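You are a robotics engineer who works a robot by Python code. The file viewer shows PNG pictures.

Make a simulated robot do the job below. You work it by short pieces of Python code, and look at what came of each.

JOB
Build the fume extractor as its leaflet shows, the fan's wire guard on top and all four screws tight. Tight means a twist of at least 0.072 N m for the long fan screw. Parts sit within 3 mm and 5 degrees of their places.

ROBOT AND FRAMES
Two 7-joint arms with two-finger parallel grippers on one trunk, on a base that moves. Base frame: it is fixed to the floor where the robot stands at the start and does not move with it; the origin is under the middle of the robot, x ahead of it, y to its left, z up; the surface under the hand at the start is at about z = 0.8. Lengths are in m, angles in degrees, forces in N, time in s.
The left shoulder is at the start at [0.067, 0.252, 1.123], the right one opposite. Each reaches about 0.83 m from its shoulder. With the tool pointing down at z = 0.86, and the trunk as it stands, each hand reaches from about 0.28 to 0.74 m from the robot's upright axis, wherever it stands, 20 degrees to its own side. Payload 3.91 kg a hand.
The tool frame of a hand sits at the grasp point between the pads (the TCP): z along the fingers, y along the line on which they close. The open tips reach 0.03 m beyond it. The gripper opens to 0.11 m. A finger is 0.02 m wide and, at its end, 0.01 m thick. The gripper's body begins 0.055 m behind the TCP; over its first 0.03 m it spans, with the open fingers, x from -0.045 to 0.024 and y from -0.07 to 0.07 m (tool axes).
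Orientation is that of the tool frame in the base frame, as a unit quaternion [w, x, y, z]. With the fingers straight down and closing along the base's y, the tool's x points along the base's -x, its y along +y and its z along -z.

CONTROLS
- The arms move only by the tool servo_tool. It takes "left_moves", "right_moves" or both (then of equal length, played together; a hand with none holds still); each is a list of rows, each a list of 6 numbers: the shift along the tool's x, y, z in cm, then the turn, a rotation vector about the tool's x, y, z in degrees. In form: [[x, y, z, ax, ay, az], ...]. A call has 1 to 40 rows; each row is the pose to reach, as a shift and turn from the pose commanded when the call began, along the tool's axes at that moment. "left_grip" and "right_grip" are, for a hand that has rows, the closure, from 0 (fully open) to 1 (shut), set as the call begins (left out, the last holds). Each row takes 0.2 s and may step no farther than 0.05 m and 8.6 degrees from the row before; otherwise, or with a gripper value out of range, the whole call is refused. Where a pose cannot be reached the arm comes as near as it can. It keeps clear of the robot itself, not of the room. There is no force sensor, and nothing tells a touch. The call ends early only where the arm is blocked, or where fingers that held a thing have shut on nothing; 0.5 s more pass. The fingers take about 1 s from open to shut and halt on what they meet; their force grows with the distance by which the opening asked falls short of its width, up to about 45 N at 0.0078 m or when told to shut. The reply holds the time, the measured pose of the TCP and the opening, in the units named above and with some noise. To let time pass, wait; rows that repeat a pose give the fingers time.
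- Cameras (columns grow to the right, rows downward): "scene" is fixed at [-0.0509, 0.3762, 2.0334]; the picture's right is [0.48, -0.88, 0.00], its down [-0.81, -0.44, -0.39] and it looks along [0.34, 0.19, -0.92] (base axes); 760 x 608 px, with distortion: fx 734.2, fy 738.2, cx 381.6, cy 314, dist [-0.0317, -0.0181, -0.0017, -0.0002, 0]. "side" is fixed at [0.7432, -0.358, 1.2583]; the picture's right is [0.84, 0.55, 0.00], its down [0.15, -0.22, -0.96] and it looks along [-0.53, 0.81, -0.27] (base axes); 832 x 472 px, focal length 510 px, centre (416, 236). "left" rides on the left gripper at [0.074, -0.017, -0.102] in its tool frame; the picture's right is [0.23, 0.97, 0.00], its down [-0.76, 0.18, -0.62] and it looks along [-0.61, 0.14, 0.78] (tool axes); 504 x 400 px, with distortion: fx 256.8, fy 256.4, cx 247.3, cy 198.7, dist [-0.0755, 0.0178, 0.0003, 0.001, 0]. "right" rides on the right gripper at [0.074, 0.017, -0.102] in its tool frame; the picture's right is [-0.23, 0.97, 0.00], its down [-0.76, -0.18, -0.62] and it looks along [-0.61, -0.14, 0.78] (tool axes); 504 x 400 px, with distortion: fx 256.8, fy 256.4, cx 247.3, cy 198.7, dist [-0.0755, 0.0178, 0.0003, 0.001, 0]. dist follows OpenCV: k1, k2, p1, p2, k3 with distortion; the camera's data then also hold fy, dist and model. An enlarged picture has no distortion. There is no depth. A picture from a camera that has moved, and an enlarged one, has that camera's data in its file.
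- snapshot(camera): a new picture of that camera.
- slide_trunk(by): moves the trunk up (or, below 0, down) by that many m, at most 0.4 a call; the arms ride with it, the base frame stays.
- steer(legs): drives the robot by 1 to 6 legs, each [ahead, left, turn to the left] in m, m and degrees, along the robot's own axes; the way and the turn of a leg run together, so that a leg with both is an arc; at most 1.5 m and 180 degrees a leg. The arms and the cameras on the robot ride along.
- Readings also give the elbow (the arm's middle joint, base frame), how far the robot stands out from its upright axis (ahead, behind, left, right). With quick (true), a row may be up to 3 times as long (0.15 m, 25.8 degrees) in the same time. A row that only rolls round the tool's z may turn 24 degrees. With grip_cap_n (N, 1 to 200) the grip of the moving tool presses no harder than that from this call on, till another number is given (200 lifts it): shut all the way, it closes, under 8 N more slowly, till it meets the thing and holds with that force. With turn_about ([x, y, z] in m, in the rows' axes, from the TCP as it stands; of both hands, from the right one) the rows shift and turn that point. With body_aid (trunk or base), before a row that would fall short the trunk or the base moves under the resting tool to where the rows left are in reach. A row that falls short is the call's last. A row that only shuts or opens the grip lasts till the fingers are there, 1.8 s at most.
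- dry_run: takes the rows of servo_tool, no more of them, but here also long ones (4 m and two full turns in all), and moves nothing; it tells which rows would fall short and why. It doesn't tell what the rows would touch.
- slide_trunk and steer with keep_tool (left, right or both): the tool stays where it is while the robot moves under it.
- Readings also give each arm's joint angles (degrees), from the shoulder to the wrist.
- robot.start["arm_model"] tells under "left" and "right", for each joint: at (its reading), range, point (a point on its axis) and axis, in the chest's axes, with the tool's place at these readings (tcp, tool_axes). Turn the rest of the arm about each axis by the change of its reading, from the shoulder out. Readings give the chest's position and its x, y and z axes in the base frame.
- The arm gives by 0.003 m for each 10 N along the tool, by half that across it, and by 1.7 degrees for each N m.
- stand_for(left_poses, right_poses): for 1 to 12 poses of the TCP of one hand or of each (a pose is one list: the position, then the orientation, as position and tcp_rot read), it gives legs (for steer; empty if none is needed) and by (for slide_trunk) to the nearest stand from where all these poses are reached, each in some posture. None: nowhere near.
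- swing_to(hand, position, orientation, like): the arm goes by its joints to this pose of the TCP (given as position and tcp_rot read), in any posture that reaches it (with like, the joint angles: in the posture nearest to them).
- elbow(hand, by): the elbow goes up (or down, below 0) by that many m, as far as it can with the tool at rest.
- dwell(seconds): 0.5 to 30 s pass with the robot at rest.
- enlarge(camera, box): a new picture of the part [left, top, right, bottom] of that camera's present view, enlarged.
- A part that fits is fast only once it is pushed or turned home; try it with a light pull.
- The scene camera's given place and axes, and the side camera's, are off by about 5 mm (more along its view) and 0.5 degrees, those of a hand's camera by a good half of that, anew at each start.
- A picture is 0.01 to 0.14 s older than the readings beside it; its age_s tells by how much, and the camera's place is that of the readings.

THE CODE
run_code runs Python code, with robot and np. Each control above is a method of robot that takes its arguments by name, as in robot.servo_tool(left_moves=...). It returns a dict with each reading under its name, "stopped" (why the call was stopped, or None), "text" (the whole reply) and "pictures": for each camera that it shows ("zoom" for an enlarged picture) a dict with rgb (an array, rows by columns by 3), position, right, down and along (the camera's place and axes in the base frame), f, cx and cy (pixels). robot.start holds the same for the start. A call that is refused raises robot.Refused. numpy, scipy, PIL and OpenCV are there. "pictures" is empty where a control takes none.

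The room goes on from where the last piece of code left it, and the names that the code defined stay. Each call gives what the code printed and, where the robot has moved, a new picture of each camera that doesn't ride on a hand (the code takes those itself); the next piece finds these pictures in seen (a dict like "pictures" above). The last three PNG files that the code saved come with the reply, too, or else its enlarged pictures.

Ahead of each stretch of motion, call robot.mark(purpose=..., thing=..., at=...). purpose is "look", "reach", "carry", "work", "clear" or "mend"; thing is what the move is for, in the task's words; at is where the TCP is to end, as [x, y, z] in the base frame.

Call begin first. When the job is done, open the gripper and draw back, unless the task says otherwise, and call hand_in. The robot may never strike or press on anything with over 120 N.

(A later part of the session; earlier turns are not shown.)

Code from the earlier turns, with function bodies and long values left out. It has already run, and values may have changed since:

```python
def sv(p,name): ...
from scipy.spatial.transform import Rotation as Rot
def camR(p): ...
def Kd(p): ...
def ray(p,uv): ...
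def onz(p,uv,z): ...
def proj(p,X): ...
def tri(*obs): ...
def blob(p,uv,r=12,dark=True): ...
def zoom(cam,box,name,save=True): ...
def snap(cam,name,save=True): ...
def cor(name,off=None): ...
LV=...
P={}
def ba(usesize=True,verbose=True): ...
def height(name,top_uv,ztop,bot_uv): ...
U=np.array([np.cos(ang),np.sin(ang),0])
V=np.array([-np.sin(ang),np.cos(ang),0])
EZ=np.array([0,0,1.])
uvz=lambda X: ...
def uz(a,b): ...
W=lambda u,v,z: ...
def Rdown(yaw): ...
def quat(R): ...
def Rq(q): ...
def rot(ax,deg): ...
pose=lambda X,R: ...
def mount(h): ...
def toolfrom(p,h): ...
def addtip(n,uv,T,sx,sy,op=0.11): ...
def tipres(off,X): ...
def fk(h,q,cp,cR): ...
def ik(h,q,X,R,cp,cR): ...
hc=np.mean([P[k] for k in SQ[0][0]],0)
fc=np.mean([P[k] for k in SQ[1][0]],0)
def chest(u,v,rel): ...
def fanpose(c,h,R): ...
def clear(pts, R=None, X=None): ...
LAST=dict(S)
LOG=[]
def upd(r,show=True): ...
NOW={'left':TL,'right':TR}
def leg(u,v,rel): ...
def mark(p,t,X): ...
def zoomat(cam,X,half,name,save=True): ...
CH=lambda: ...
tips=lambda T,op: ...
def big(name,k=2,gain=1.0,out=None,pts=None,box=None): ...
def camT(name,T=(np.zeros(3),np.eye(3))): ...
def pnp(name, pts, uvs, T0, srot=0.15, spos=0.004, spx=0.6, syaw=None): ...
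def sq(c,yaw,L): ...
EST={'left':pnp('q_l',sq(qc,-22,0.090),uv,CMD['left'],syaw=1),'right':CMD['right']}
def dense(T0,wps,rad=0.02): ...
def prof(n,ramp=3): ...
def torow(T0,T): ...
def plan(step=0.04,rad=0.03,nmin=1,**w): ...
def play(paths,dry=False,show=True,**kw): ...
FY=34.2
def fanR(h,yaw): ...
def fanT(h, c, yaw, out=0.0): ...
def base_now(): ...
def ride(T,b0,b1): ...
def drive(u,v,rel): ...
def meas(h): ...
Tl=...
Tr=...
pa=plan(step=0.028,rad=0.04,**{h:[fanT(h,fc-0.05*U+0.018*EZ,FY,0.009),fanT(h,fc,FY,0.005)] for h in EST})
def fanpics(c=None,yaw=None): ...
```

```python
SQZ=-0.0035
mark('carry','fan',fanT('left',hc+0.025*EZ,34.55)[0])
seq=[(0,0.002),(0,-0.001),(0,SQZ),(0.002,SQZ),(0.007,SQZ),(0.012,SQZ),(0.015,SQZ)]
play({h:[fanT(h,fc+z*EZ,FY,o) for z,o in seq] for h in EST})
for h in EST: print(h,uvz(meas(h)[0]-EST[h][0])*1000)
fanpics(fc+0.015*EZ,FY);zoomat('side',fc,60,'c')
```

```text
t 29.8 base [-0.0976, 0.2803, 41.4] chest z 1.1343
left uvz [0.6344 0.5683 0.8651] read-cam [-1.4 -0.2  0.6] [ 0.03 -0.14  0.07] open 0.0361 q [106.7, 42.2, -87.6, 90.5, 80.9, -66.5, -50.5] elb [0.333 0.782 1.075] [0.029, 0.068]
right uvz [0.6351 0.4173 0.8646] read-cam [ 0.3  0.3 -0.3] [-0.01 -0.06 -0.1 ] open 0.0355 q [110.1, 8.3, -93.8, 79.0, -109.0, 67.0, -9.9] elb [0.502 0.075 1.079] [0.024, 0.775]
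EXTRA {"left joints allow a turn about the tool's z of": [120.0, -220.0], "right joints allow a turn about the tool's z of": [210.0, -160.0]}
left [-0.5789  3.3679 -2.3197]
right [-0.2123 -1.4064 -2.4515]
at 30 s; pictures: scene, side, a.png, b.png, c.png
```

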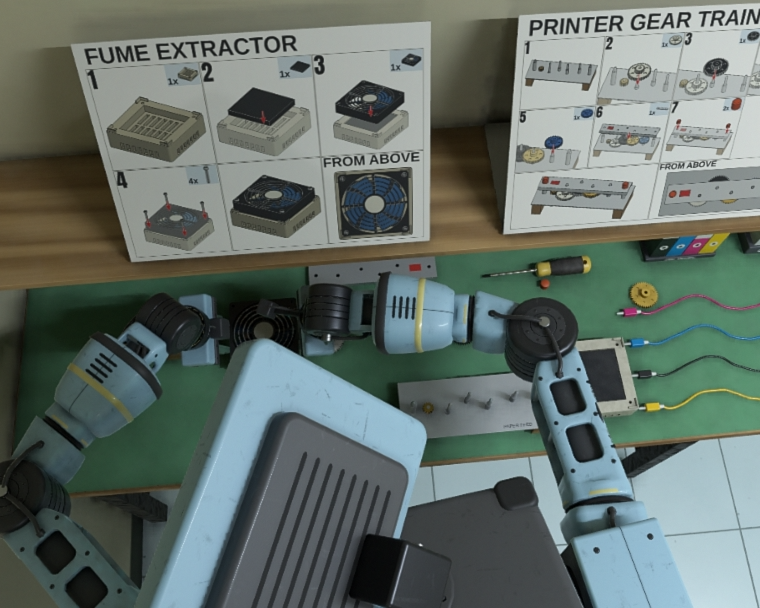

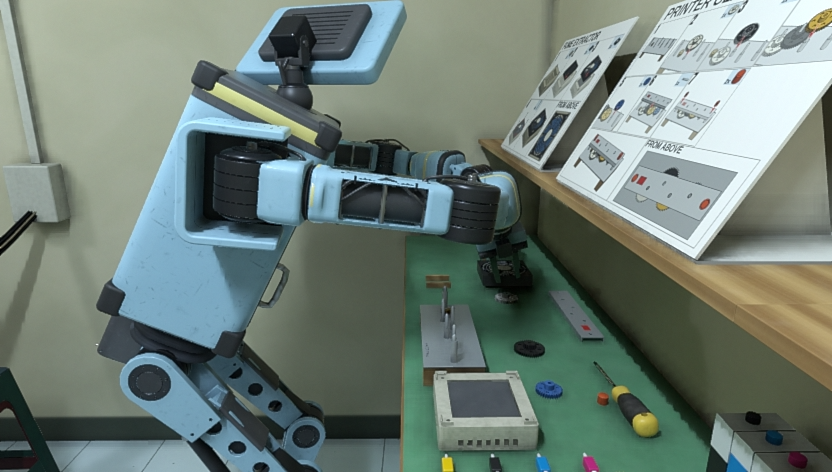

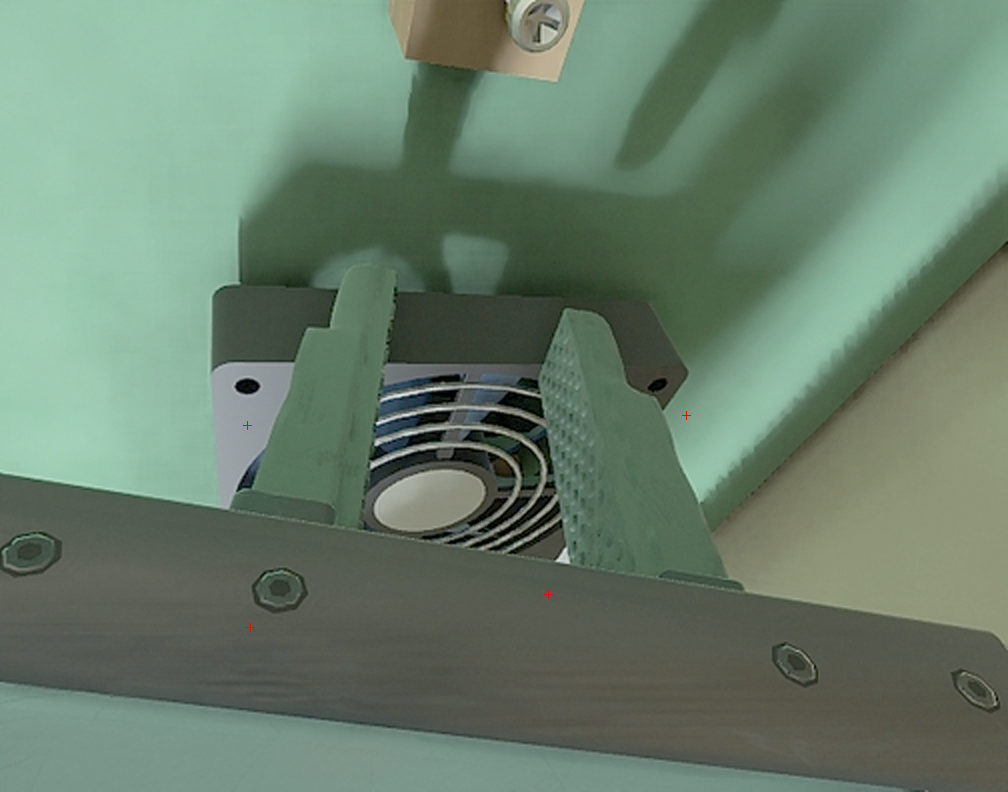

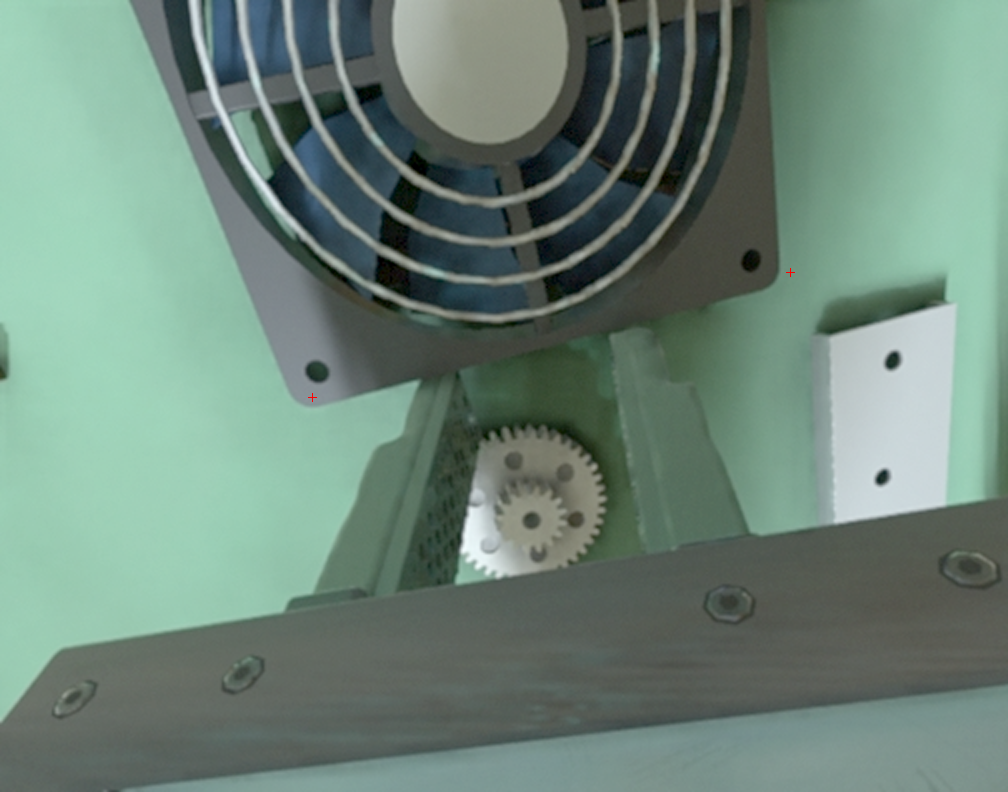

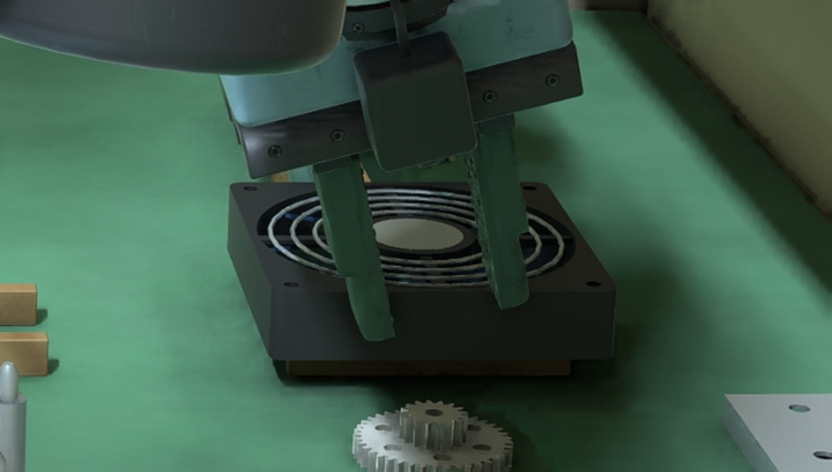

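```python
Tl=pnp('a',[P[k] for k in['fNL','fFL','fC']],np.array([(246.5,386),(657,384.5),(431,500)])/2,meas('left'),srot=0.1)
Tr=pnp('b',[P[k] for k in['fNR','fFR']],np.array([(317,371.5),(750.5,260.5)])/2,meas('right'),srot=0.1)
Tr2=pnp('b',[P[k] for k in['gw','p1','p2']],np.array([(531,520),(893.5,360),(882.5,477)])/2,meas('right'),srot=0.1)
print(uvz(Tl[0]-EST['left'][0])*1000,uvz(Tr[0]-EST['right'][0])*1000,uvz(Tr2[0]-EST['right'][0])*1000)
Rz=rot(EZ,FY)
print([Rz.T@(x-fc) for x in tips(Tl,.036)]);print([Rz.T@(x-fc) for x in tips(Tr,.036)])
print(LAST['text'])
for l,T in LOG[-2:]:
    for h in EST:
        x=fk(h,l[h+'_joint angles'],np.array(LAST['chest position']),np.array(LAST['chest axes']).T)[0];print(h,uvz(x),uvz(T[h][0]),uvz(np.array(l[h+'_position'])))
zoom('scene',[170,270,350,414],'c',False);big('c',1,1.8);snap('right','r3',False);big('r3',2,1.8);zoom('right',[170,100,310,211],'d',False);big('d',2,2)
```

```text
pnp a shift [0.03 0.78 2.13] [-0.01 -0.02 -0.03] res px [ 0.4 -0.3  0.1 -0.2 -0.6  0.7]
pnp b shift [ 1.5  -0.63  3.24] [ 0.   -0.   -0.02] res px [-0.1 -0.1  0.1  0.1]
pnp b shift [ 1.63 -0.3   2.21] [-0.01  0.01  0.04] res px [ 0.1  0.4 -0.2 -0.1  0.1 -0.3]
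[-0.1176  3.9986 -0.1866] [ 0.6815 -2.7663  0.7902] [ 0.9756 -2.5672 -0.2436]
[array([0.0133, 0.0804, 0.0019]), array([-0.0215,  0.0804, -0.0073]), array([0.0123, 0.0608, 0.0057]), array([-0.0225,  0.0608, -0.0035])]
[array([ 0.013 , -0.0595,  0.0067]), array([-0.0218, -0.0596, -0.0026]), array([ 0.0144, -0.0788,  0.002 ]), array([-0.0204, -0.079 , -0.0073])]
clock: 29.8
left_position: [0.2092, 0.8251, 0.8657]
left_tcp_rot: [0.147, 0.473, 0.866, 0.068]
left_opening: 0.0361
left_joint angles: [106.7, 42.2, -87.6, 90.5, 80.9, -66.5, -50.5]
left_elbow: [-0.161, 0.8381, 1.0769]
right_position: [0.2955, 0.7006, 0.8643]
right_tcp_rot: [-0.049, 0.444, 0.878, 0.172]
right_opening: 0.0355
right_joint angles: [110.1, 8.3, -93.8, 79.0, -109.0, 67.0, -9.9]
right_elbow: [0.3765, 0.3434, 1.0775]
left joints allow a turn about the tool's z of: [120.0, -220.0]
right joints allow a turn about the tool's z of: [210.0, -160.0]
trunk travel left (down, up): [-0.389, 0.125]
robot x, y, heading: [-0.0976, 0.2803, 41.4]
stands out: [0.641, 0.295, 0.523, 0.334]
chest position: [-0.0641, 0.3106, 1.1343]
chest axes: [[0.6589, 0.5907, -0.4658], [-0.6675, 0.7446, 0.0], [0.3469, 0.3109, 0.8849]]
left [0.6331 0.5732 0.85  ] [0.6342 0.5732 0.8516] [0.6345 0.5743 0.8501]
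right [0.6336 0.4103 0.8496] [0.6354 0.4094 0.8494] [0.6349 0.4103 0.8503]
left [0.6327 0.5688 0.864 ] [0.6344 0.5683 0.8651] [0.6332 0.5689 0.8657]
right [0.6351 0.4163 0.864 ] [0.6351 0.4173 0.8646] [0.6355 0.4175 0.8643]
at 30 s; pictures: c.png, r3.png, d.png
```

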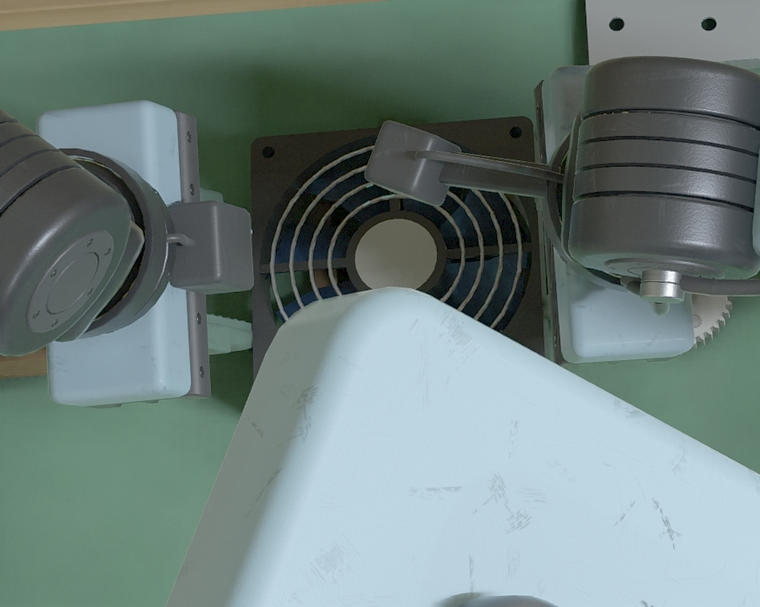

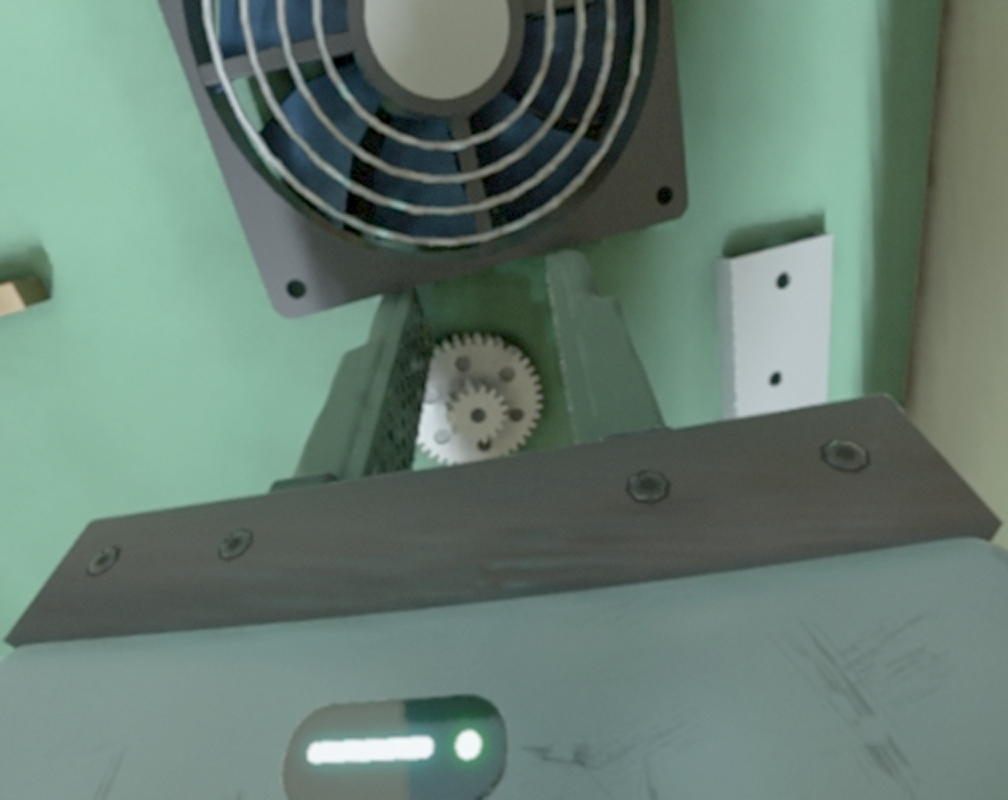

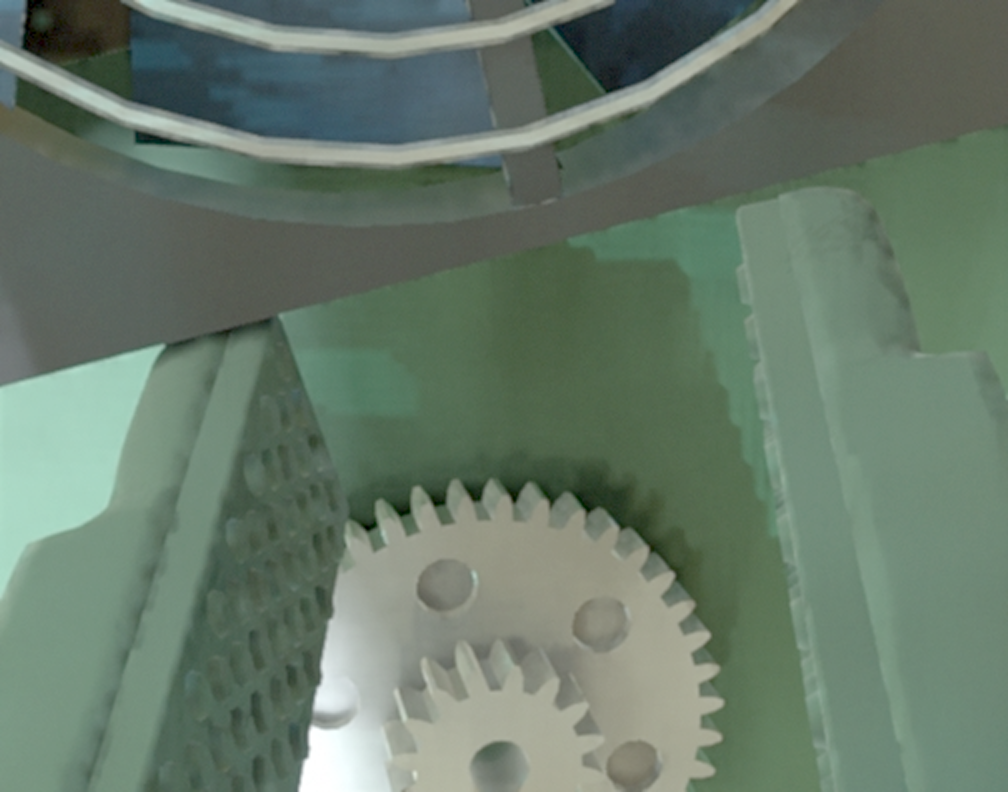

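```python
for h in EST:
    (l0,T0),(l1,T1)=LOG[-2:]
    print(h,'rot before',uvz(np.degrees(Rot.from_matrix(T0[h][1]@EST[h][1].T).as_rotvec())),uvz(np.degrees(Rot.from_matrix(Rq(l0[h+'_tcp_rot'])@EST[h][1].T).as_rotvec())))
    print(h,'rot after ',uvz(np.degrees(Rot.from_matrix(T1[h][1]@EST[h][1].T).as_rotvec())),uvz(np.degrees(Rot.from_matrix(Rq(l1[h+'_tcp_rot'])@EST[h][1].T).as_rotvec())))
    x0,r0,_,_=fk(h,l0[h+'_joint angles'],*CH());x1,r1,pts,ax=fk(h,l1[h+'_joint angles'],*CH())
    print('fk rot change',uvz(np.degrees(Rot.from_matrix(r1@r0.T).as_rotvec())),uvz(x1-x0)*1000)
    tip=x1+r1@[0,0,.03];print('torque per N',np.cross(ax,tip-pts)@V)
```

```text
left rot before [-0.2014  0.0726 -0.1292] [-0.1577  0.1642 -0.2537]
left rot after  [0.6756 0.2551 0.1   ] [0.6218 0.1202 0.1684]
fk rot change [0.8934 0.1858 0.2894] [-0.376  -4.4019 13.9498]
torque per N [ 0.0405  0.5833 -0.1046 -0.3407 -0.1534 -0.1364  0.    ]
right rot before [ 0.1715 -0.005   0.2312] [0.0829 0.0275 0.2814]
right rot after  [-0.6253  0.0595  0.1795] [-0.6659  0.012   0.0793]
fk rot change [-0.9392 -0.0365 -0.3011] [ 1.5644  5.9857 14.4677]
torque per N [ 0.0404 -0.5041  0.2245  0.1707  0.0319 -0.2102 -0.    ]
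at 30 s; pictures: none, as the robot has not moved
```

```python
def fanS(h,c,yaw,out,al):
    X,R=fanT(h,c,yaw,out);w=X-0.19*R[:,2];Q=rot(R[:,1],-al if h=='left' else al);return w+Q@(X-w),Q@R
for h in EST: print(h,uvz(fanS(h,fc,FY,0,2)[0]-fanT(h,fc,FY)[0]))
mark('mend','fan',fanT('left',fc,FY)[0])
seq=[(0.014,0.0015,0),(0.007,0.002,0),(0.0,0.002,0),(-0.0005,0,0.6),(-0.0005,-0.001,1.5),(-0.0005,-0.002,2.2)]
pa={h:[fanS(h,fc+z*EZ,FY,o,al) for z,o,al in seq] for h in EST}
play(pa)
def give():
    for h in EST:
        X,R=meas(h);E=EST[h];print(h,'tcp',(uvz(X-E[0])*1000).round(1),'wrist',(uvz(X-.19*R[:,2]-E[0]+.19*E[1][:,2])*1000).round(1),'rot',np.degrees(Rot.from_matrix(E[1].T@R).as_rotvec()).round(2))
give();fanpics();zoomat('side',fc,60,'c')
```

```text
left [-0.0003 -0.0065  0.0014]
right [-0.0005  0.0064  0.0018]
t 31.5 base [-0.0976, 0.2803, 41.4] chest z 1.1343
left uvz [0.6354 0.5692 0.8535] read-cam [-1.   0.2 -1.6] [ 0.06 -0.03  0.01] open 0.0361 q [104.8, 42.1, -87.1, 89.3, 80.7, -64.9, -51.6] elb [0.332 0.781 1.067] [0.04, 0.069]
right uvz [0.6374 0.4172 0.8501] read-cam [-0.2 -0.4 -0.9] [ 0.01  0.03 -0.01] open 0.0355 q [108.4, 8.6, -94.2, 78.7, -110.5, 65.0, -9.8] elb [0.501 0.073 1.069] [0.034, 0.777]
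EXTRA {"left joints allow a turn about the tool's z of": [120.0, -220.0], "right joints allow a turn about the tool's z of": [210.0, -160.0]}
left tcp [ 1.   9.9 -1.1] wrist [1.4 3.9 0.5] rot [ 0.23  1.87 -0.27]
right tcp [ 2.2 -7.2 -3.7] wrist [ 0.7 -1.6 -2.4] rot [-0.31 -1.76 -0.05]
at 31 s; pictures: scene, side, a.png, b.png, c.png
```

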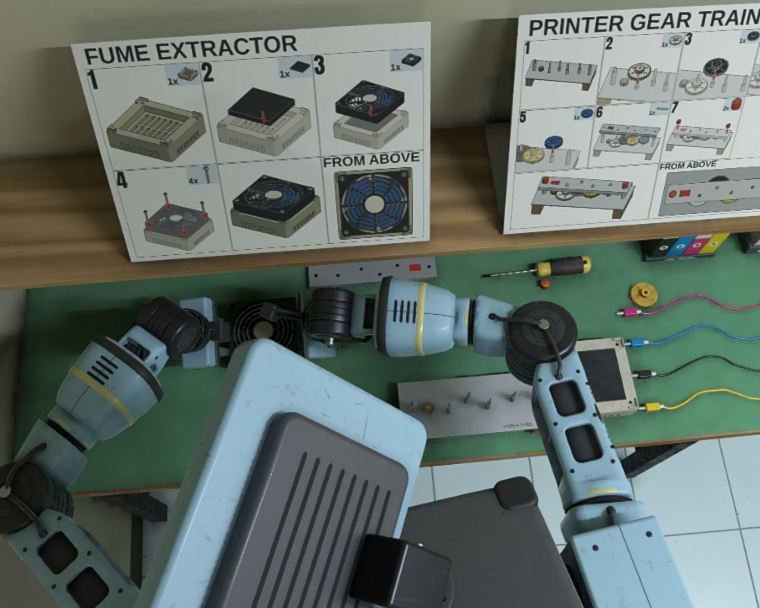

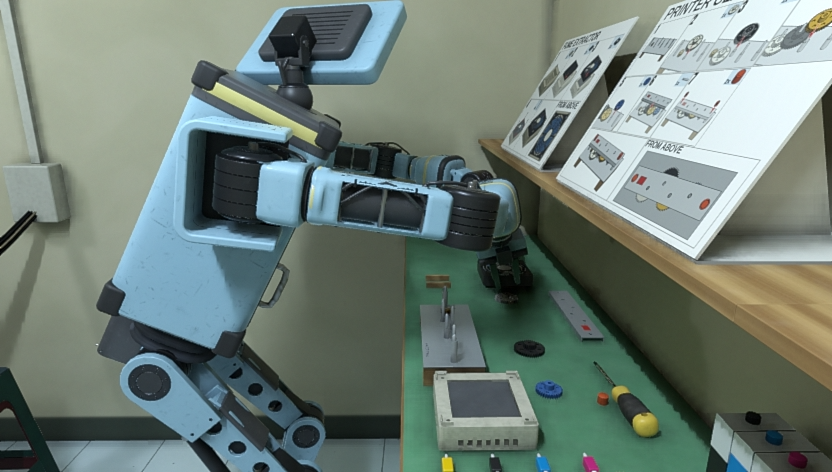

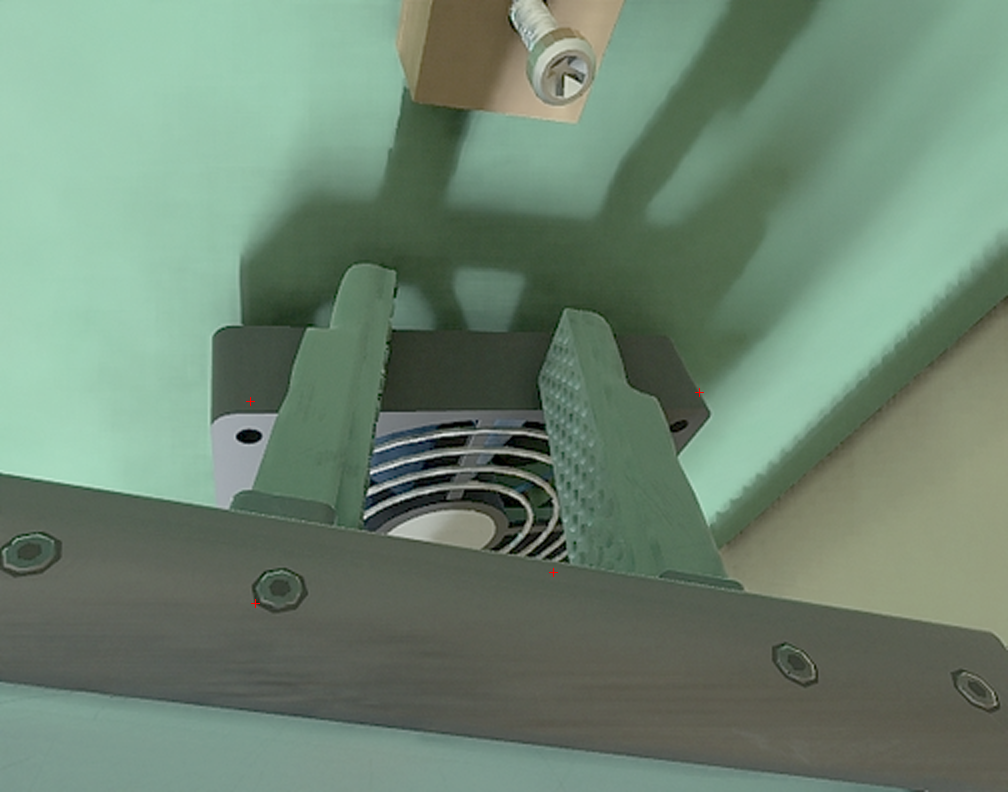

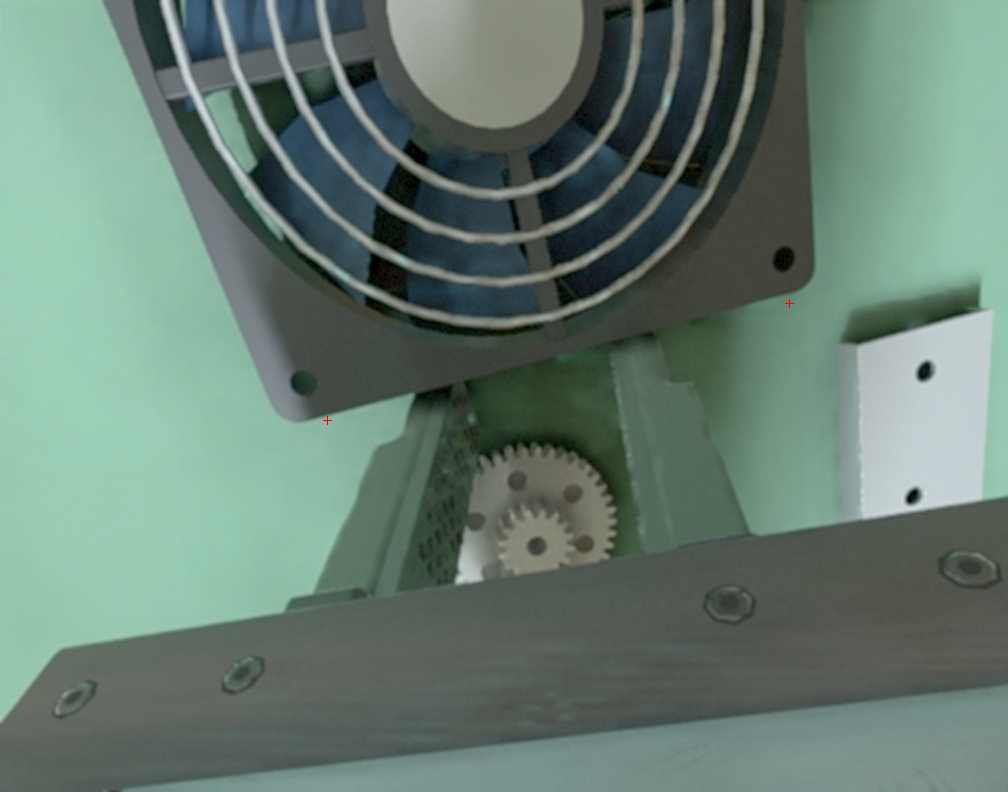

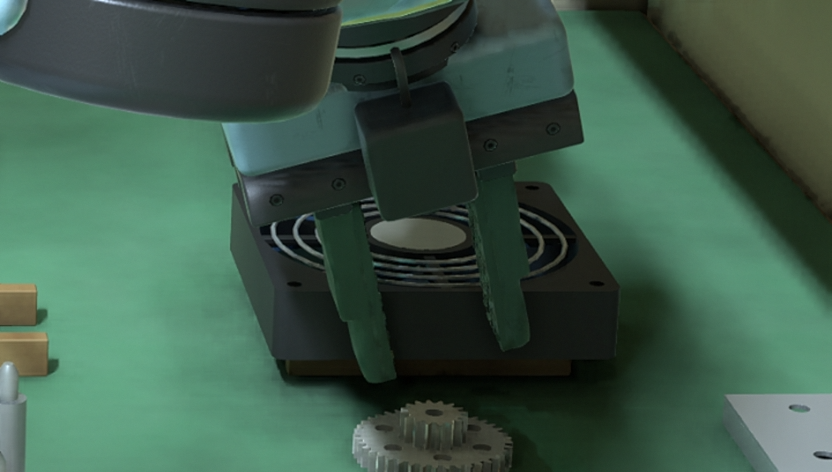

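```python
mark('carry','fan',fanT('left',hc+0.025*EZ,34.55)[0])
seq=[(-0.0005,-0.0037,3.0),(0.0,-0.005,3.6),(0.002,-0.005,3.6),(0.006,-0.005,3.6),(0.010,-0.005,3.6),(0.012,-0.005,3.6)]
play({h:[fanS(h,fc+z*EZ,FY,o,al) for z,o,al in seq] for h in EST})
give();fanpics(fc+0.012*EZ,FY);zoomat('side',fc,60,'c')
```

```text
t 33.0 base [-0.0976, 0.2803, 41.4] chest z 1.1343
left uvz [0.6351 0.569  0.8648] read-cam [-1.1  1.4 -0. ] [0.02 0.06 0.01] open 0.0361 q [107.0, 42.6, -87.8, 90.4, 81.8, -65.5, -50.9] elb [0.334 0.784 1.076] [0.027, 0.066]
right uvz [0.6391 0.4179 0.8626] read-cam [ 0.1  0.  -2. ] [ 0.09  0.05 -0.11] open 0.0355 q [109.5, 8.7, -93.2, 78.8, -109.4, 66.1, -10.4] elb [0.504 0.073 1.075] [0.022, 0.777]
EXTRA {"left joints allow a turn about the tool's z of": [120.0, -220.0], "right joints allow a turn about the tool's z of": [210.0, -160.0]}
left tcp [ 1.4 17.8 -2.7] wrist [ 0.6  6.9 -0.1] rot [-0.04  3.38 -0.33]
right tcp [  4.6 -13.8  -5.6] wrist [ 3.8 -4.  -2.7] rot [ 0.01 -3.11  0.05]
at 33 s; pictures: scene, side, a.png, b.png, c.png
```

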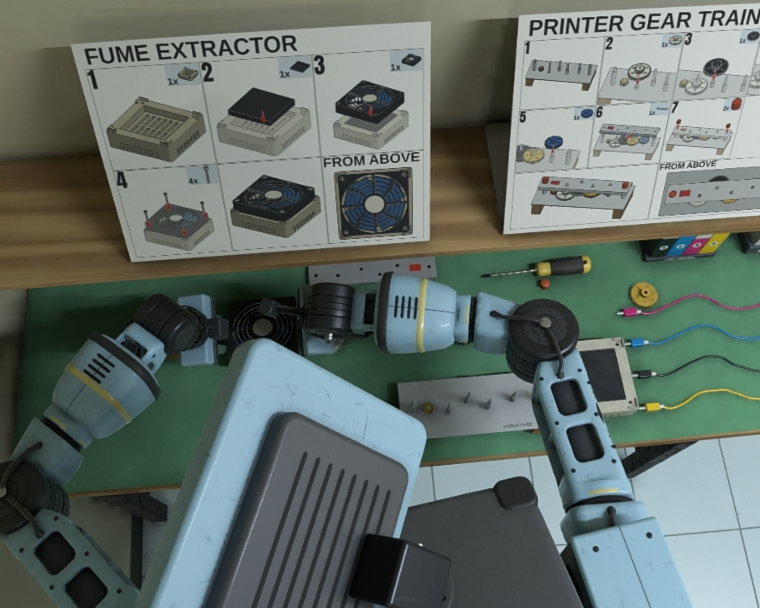

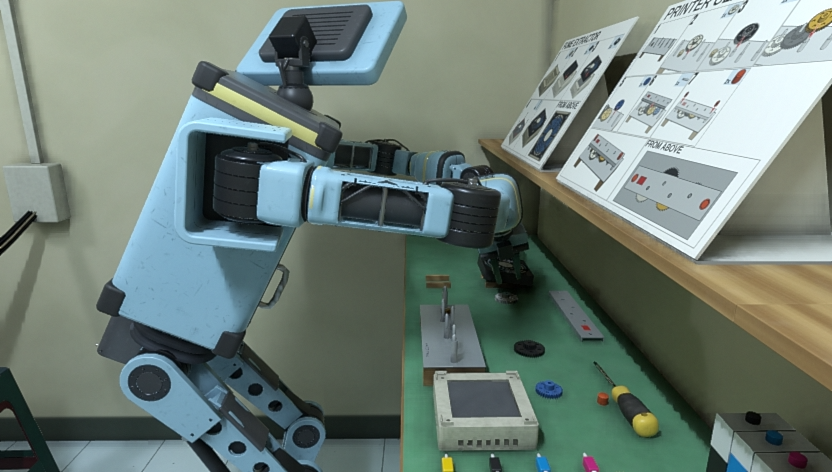

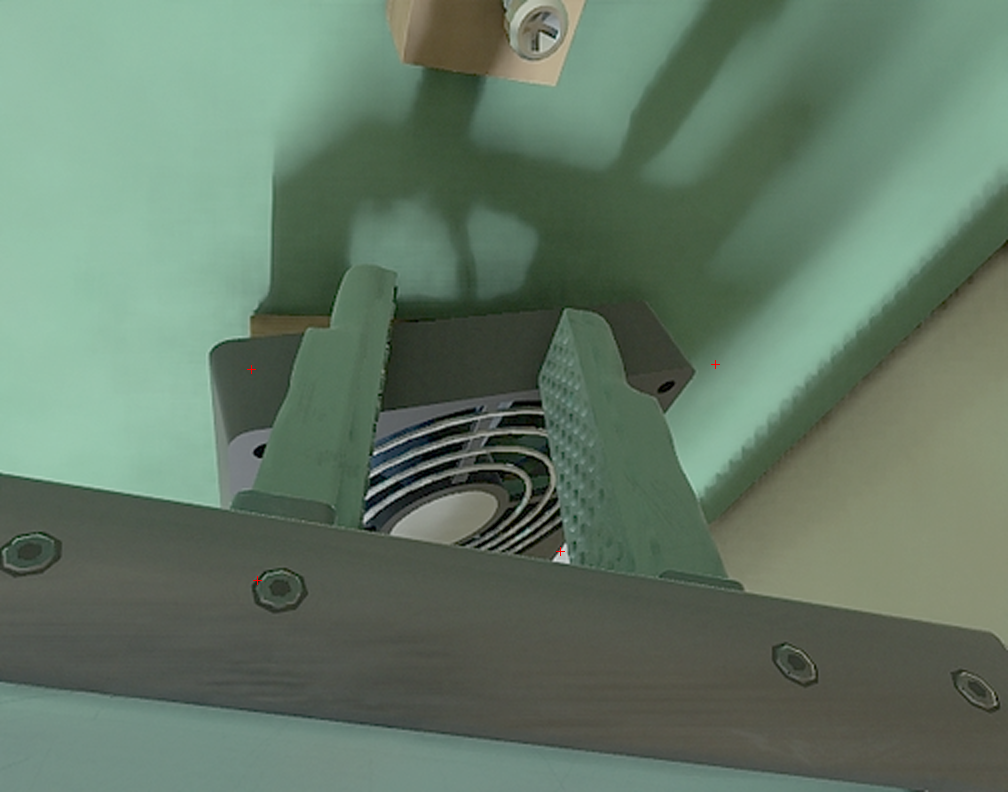

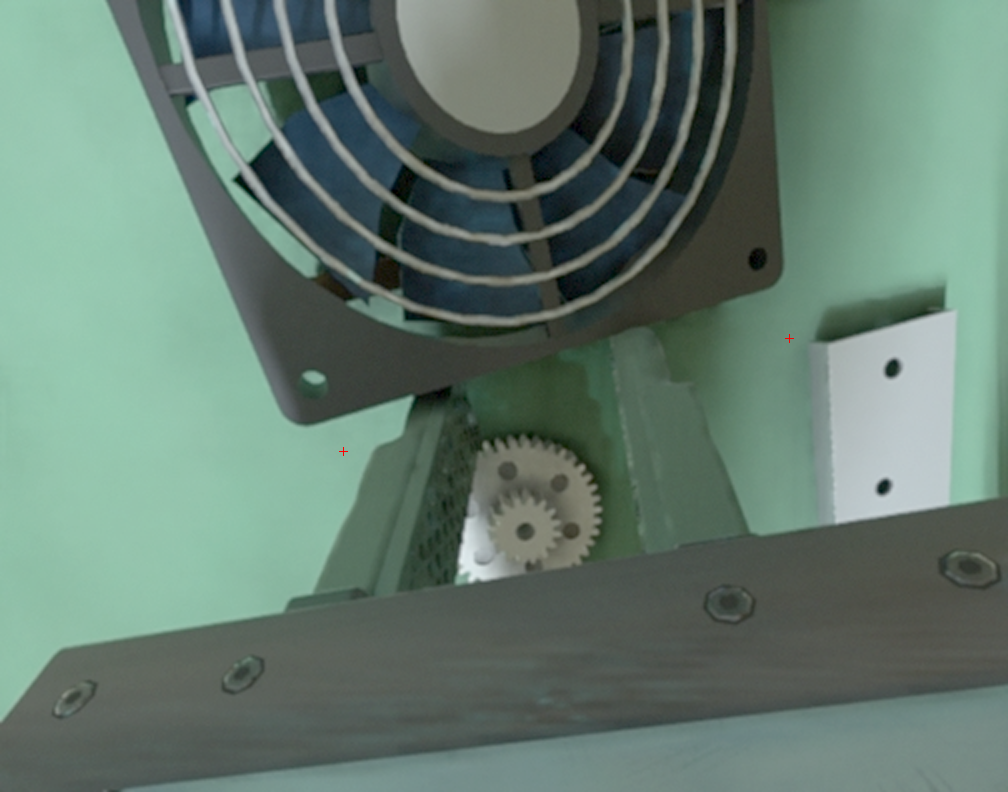

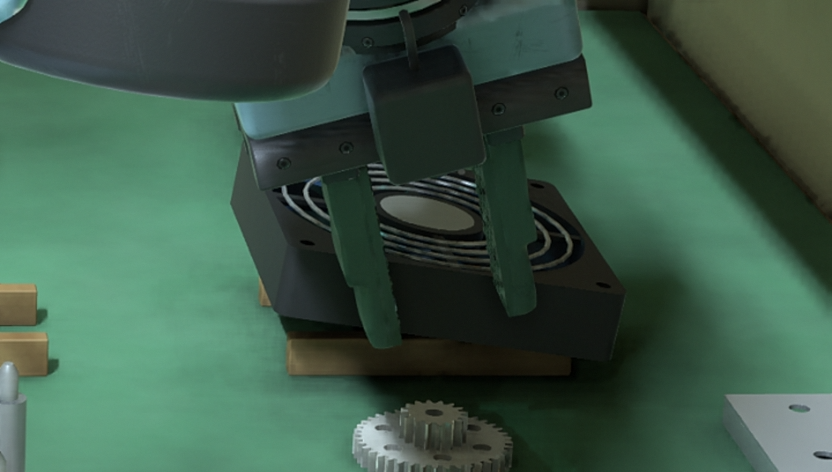

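```python
for h in EST: print(h,'toe',np.degrees((rot(EZ,FY).T@meas(h)[1][:,1])[1]))
mark('mend','fan',fanT('left',fc,FY,0.003)[0])
seq=[(0.008,-0.005,3.6),(0.003,-0.005,3.6),(-0.0005,-0.005,3.6),(-0.0005,-0.002,2.0),(-0.0005,0.0,0.3),(0,0.003,0)]
play({h:[fanS(h,fc+z*EZ,FY,o,al) for z,o,al in seq] for h in EST})
give();fanpics();zoomat('side',fc,60,'c')
for h in EST: print(h,'toe',np.degrees((rot(EZ,FY).T@meas(h)[1][:,1])[1]))
```

```text
left toe 0.32694156167042543
right toe -0.0486471969016368
t 34.7 base [-0.0976, 0.2803, 41.4] chest z 1.1344
left uvz [0.6334 0.5715 0.8524] read-cam [ 0.3  0.7 -0.3] [-0.01 -0.07  0.  ] open 0.0361 q [105.5, 42.5, -88.1, 89.9, 80.7, -64.6, -51.2] elb [0.333 0.783 1.069] [0.04, 0.067]
right uvz [0.6337 0.4138 0.8504] read-cam [0.7 0.1 0.6] [0.03 0.04 0.03] open 0.0355 q [109.4, 9.1, -95.3, 79.9, -109.9, 64.5, -9.0] elb [0.504 0.07  1.073] [0.032, 0.78]
EXTRA {"left joints allow a turn about the tool's z of": [120.0, -220.0], "right joints allow a turn about the tool's z of": [210.0, -160.0]}
left tcp [-0.6 -0.1 -0.5] wrist [-0.3  0.2 -0.5] rot [ 0.1  -0.08 -0.22]
right tcp [-1.6  1.3 -1.2] wrist [-2.3  0.5 -1.6] rot [-0.25  0.26 -0.1 ]
left toe 0.1957440462816377
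right toe 0.028021270225529357
at 35 s; pictures: scene, side, a.png, b.png, c.png
```

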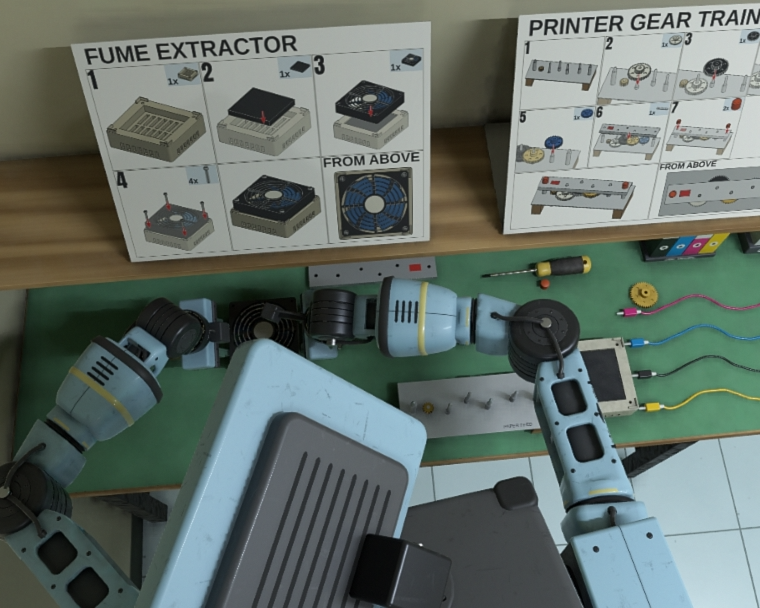

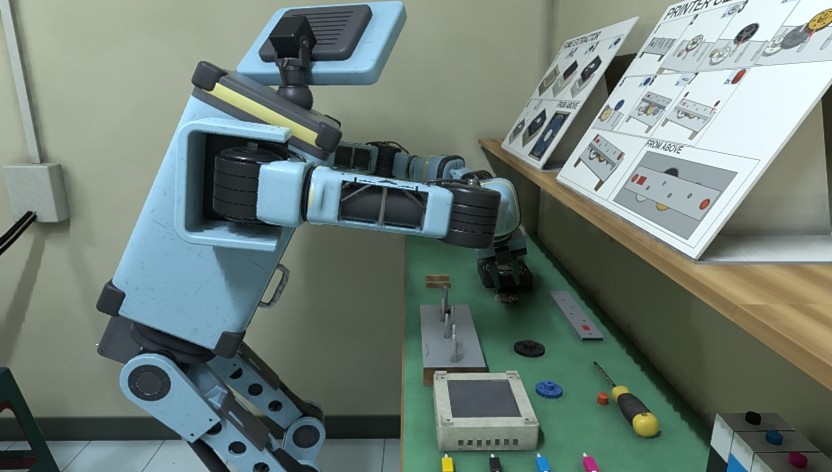

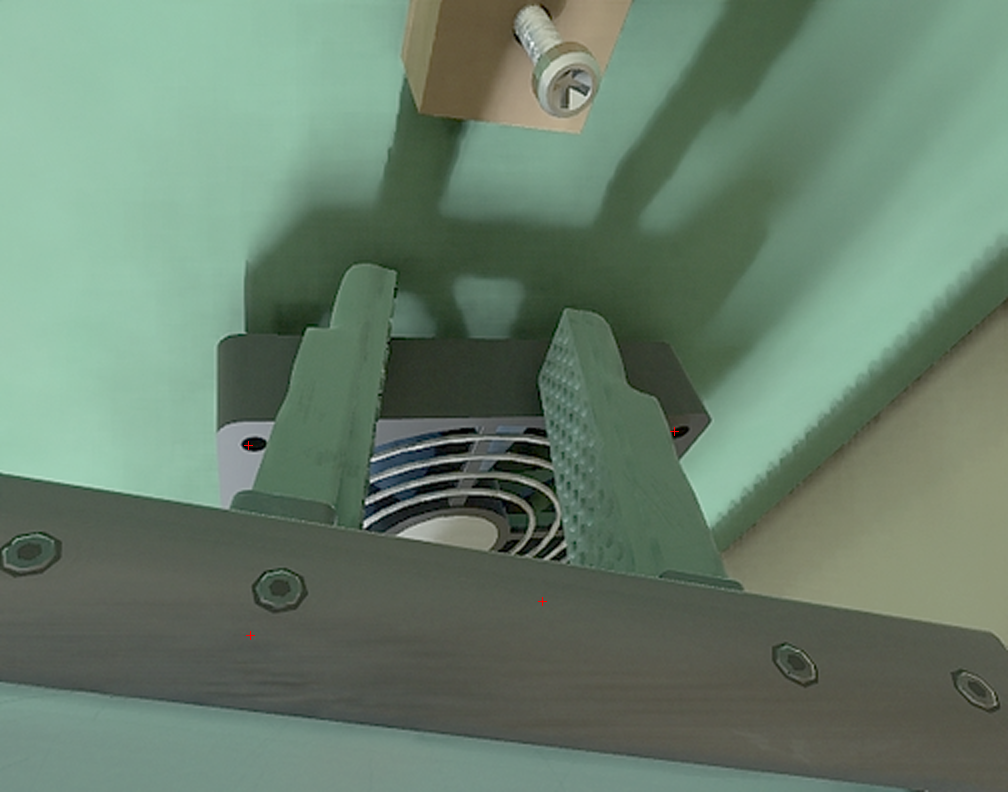

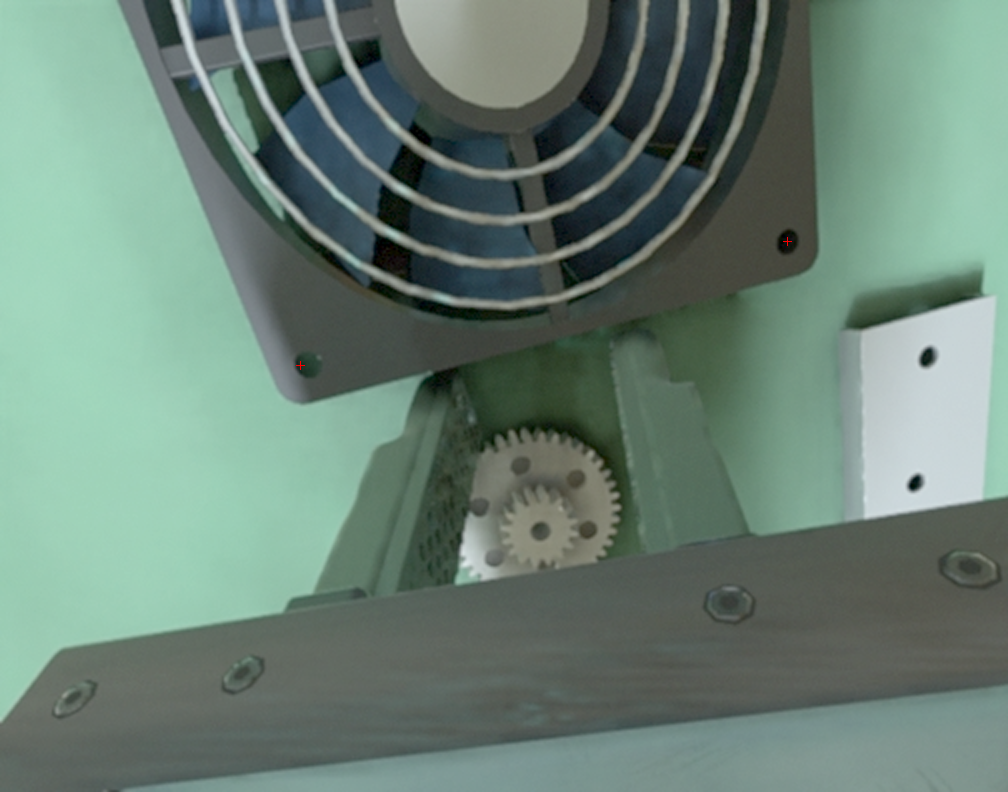

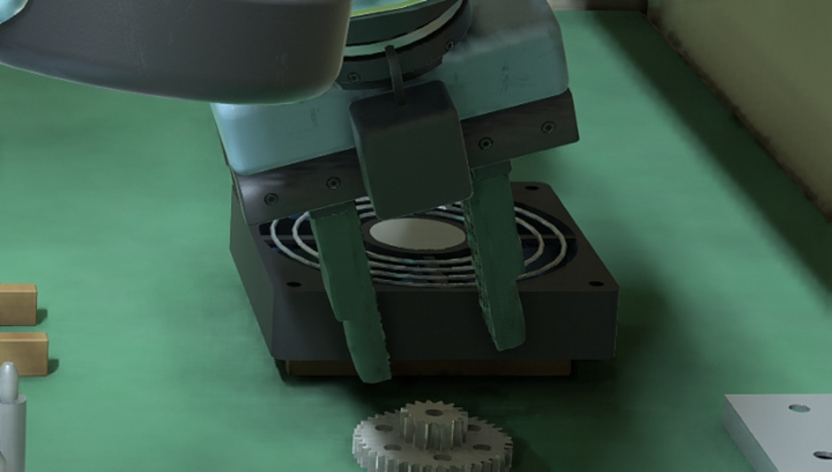

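```python
fc2=fc+0.0007*U+0.0005*V
def fanR(h,yaw):
    Rz=rot(EZ,yaw);u_,v_=Rz[:,0],Rz[:,1]
    return rot(v_,-13)@rot(u_,-12 if h=='left' else 15)@Rdown(yaw-90)
def fanT(h,c,yaw,out=0.):
    s=1 if h=='left' else -1;R=fanR(h,yaw)
    return c+rot(EZ,yaw)@[-0.001,s*(0.06+out),-0.0138]-R@np.array([-s*0.01,0,0.03]),R
def fanK(h,c,yaw,k):
    if k<=0: return fanT(h,c,yaw,-k*0.01)
    X,R=fanS(h,c,yaw,(-0.0055 if h=='left' else -0.0045)*k,3.6*k);tip=X+0.03*R[:,2]
    Q=rot(EZ,(-0.2-0.5*k) if h=='left' else 0.42*k)
    return tip+Q@(X-tip)+rot(EZ,yaw)@[(-0.0014 if h=='left' else -0.0046)*k,0,0],Q@R
play({h:[fanK(h,fc2,FY,-0.3)]*2 for h in EST},left_grip=1-0.06/0.11,right_grip=1-0.06/0.11,show=False)
mark('carry','fan',fanT('left',hc+0.025*EZ,34.55)[0])
KS=1.3
seq=[(0,0.0),(0,0.4),(0,0.9),(0,KS),(0.001,KS),(0.004,KS),(0.007,KS),(0.009,KS)]
play({h:[fanK(h,fc2+z*EZ,FY,k) for z,k in seq] for h in EST})
give();fanpics(fc+0.012*EZ,FY);zoomat('side',fc+0.1*EZ,110,'c')
for h in EST: print(h,'toe',np.degrees((rot(EZ,FY).T@meas(h)[1][:,1])[1]))
```

```text
EXTRA {"left joints allow a turn about the tool's z of": [120.0, -230.0], "right joints allow a turn about the tool's z of": [210.0, -160.0]}
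t 37.6 base [-0.0976, 0.2803, 41.4] chest z 1.1343
left uvz [0.6386 0.5698 0.8656] read-cam [-0.3 -0.2 -2.6] [-0.14  0.1   0.06] open 0.0601 q [107.1, 41.3, -87.7, 87.4, 84.5, -66.9, -53.3] elb [0.34  0.779 1.076] [0.022, 0.071]
right uvz [0.64   0.4161 0.8593] read-cam [-1.3  0.3  0.7] [ 0.02 -0.02 -0.17] open 0.0595 q [109.6, 8.5, -93.4, 77.5, -106.8, 65.6, -11.9] elb [0.504 0.074 1.075] [0.02, 0.776]
EXTRA {"left joints allow a turn about the tool's z of": [110.0, -220.0], "right joints allow a turn about the tool's z of": [220.0, -160.0]}
left tcp [ 0.8 22.7 -1.1] wrist [0.  9.8 2.2] rot [-0.02  4.01 -0.93]
right tcp [  5.5 -19.8  -5.7] wrist [ 3.  -6.8 -2. ] rot [-0.44 -4.11  0.39]
left toe 0.07696942509853251
right toe 0.02845483677383681
at 38 s; pictures: scene, side, a.png, b.png, c.png
```

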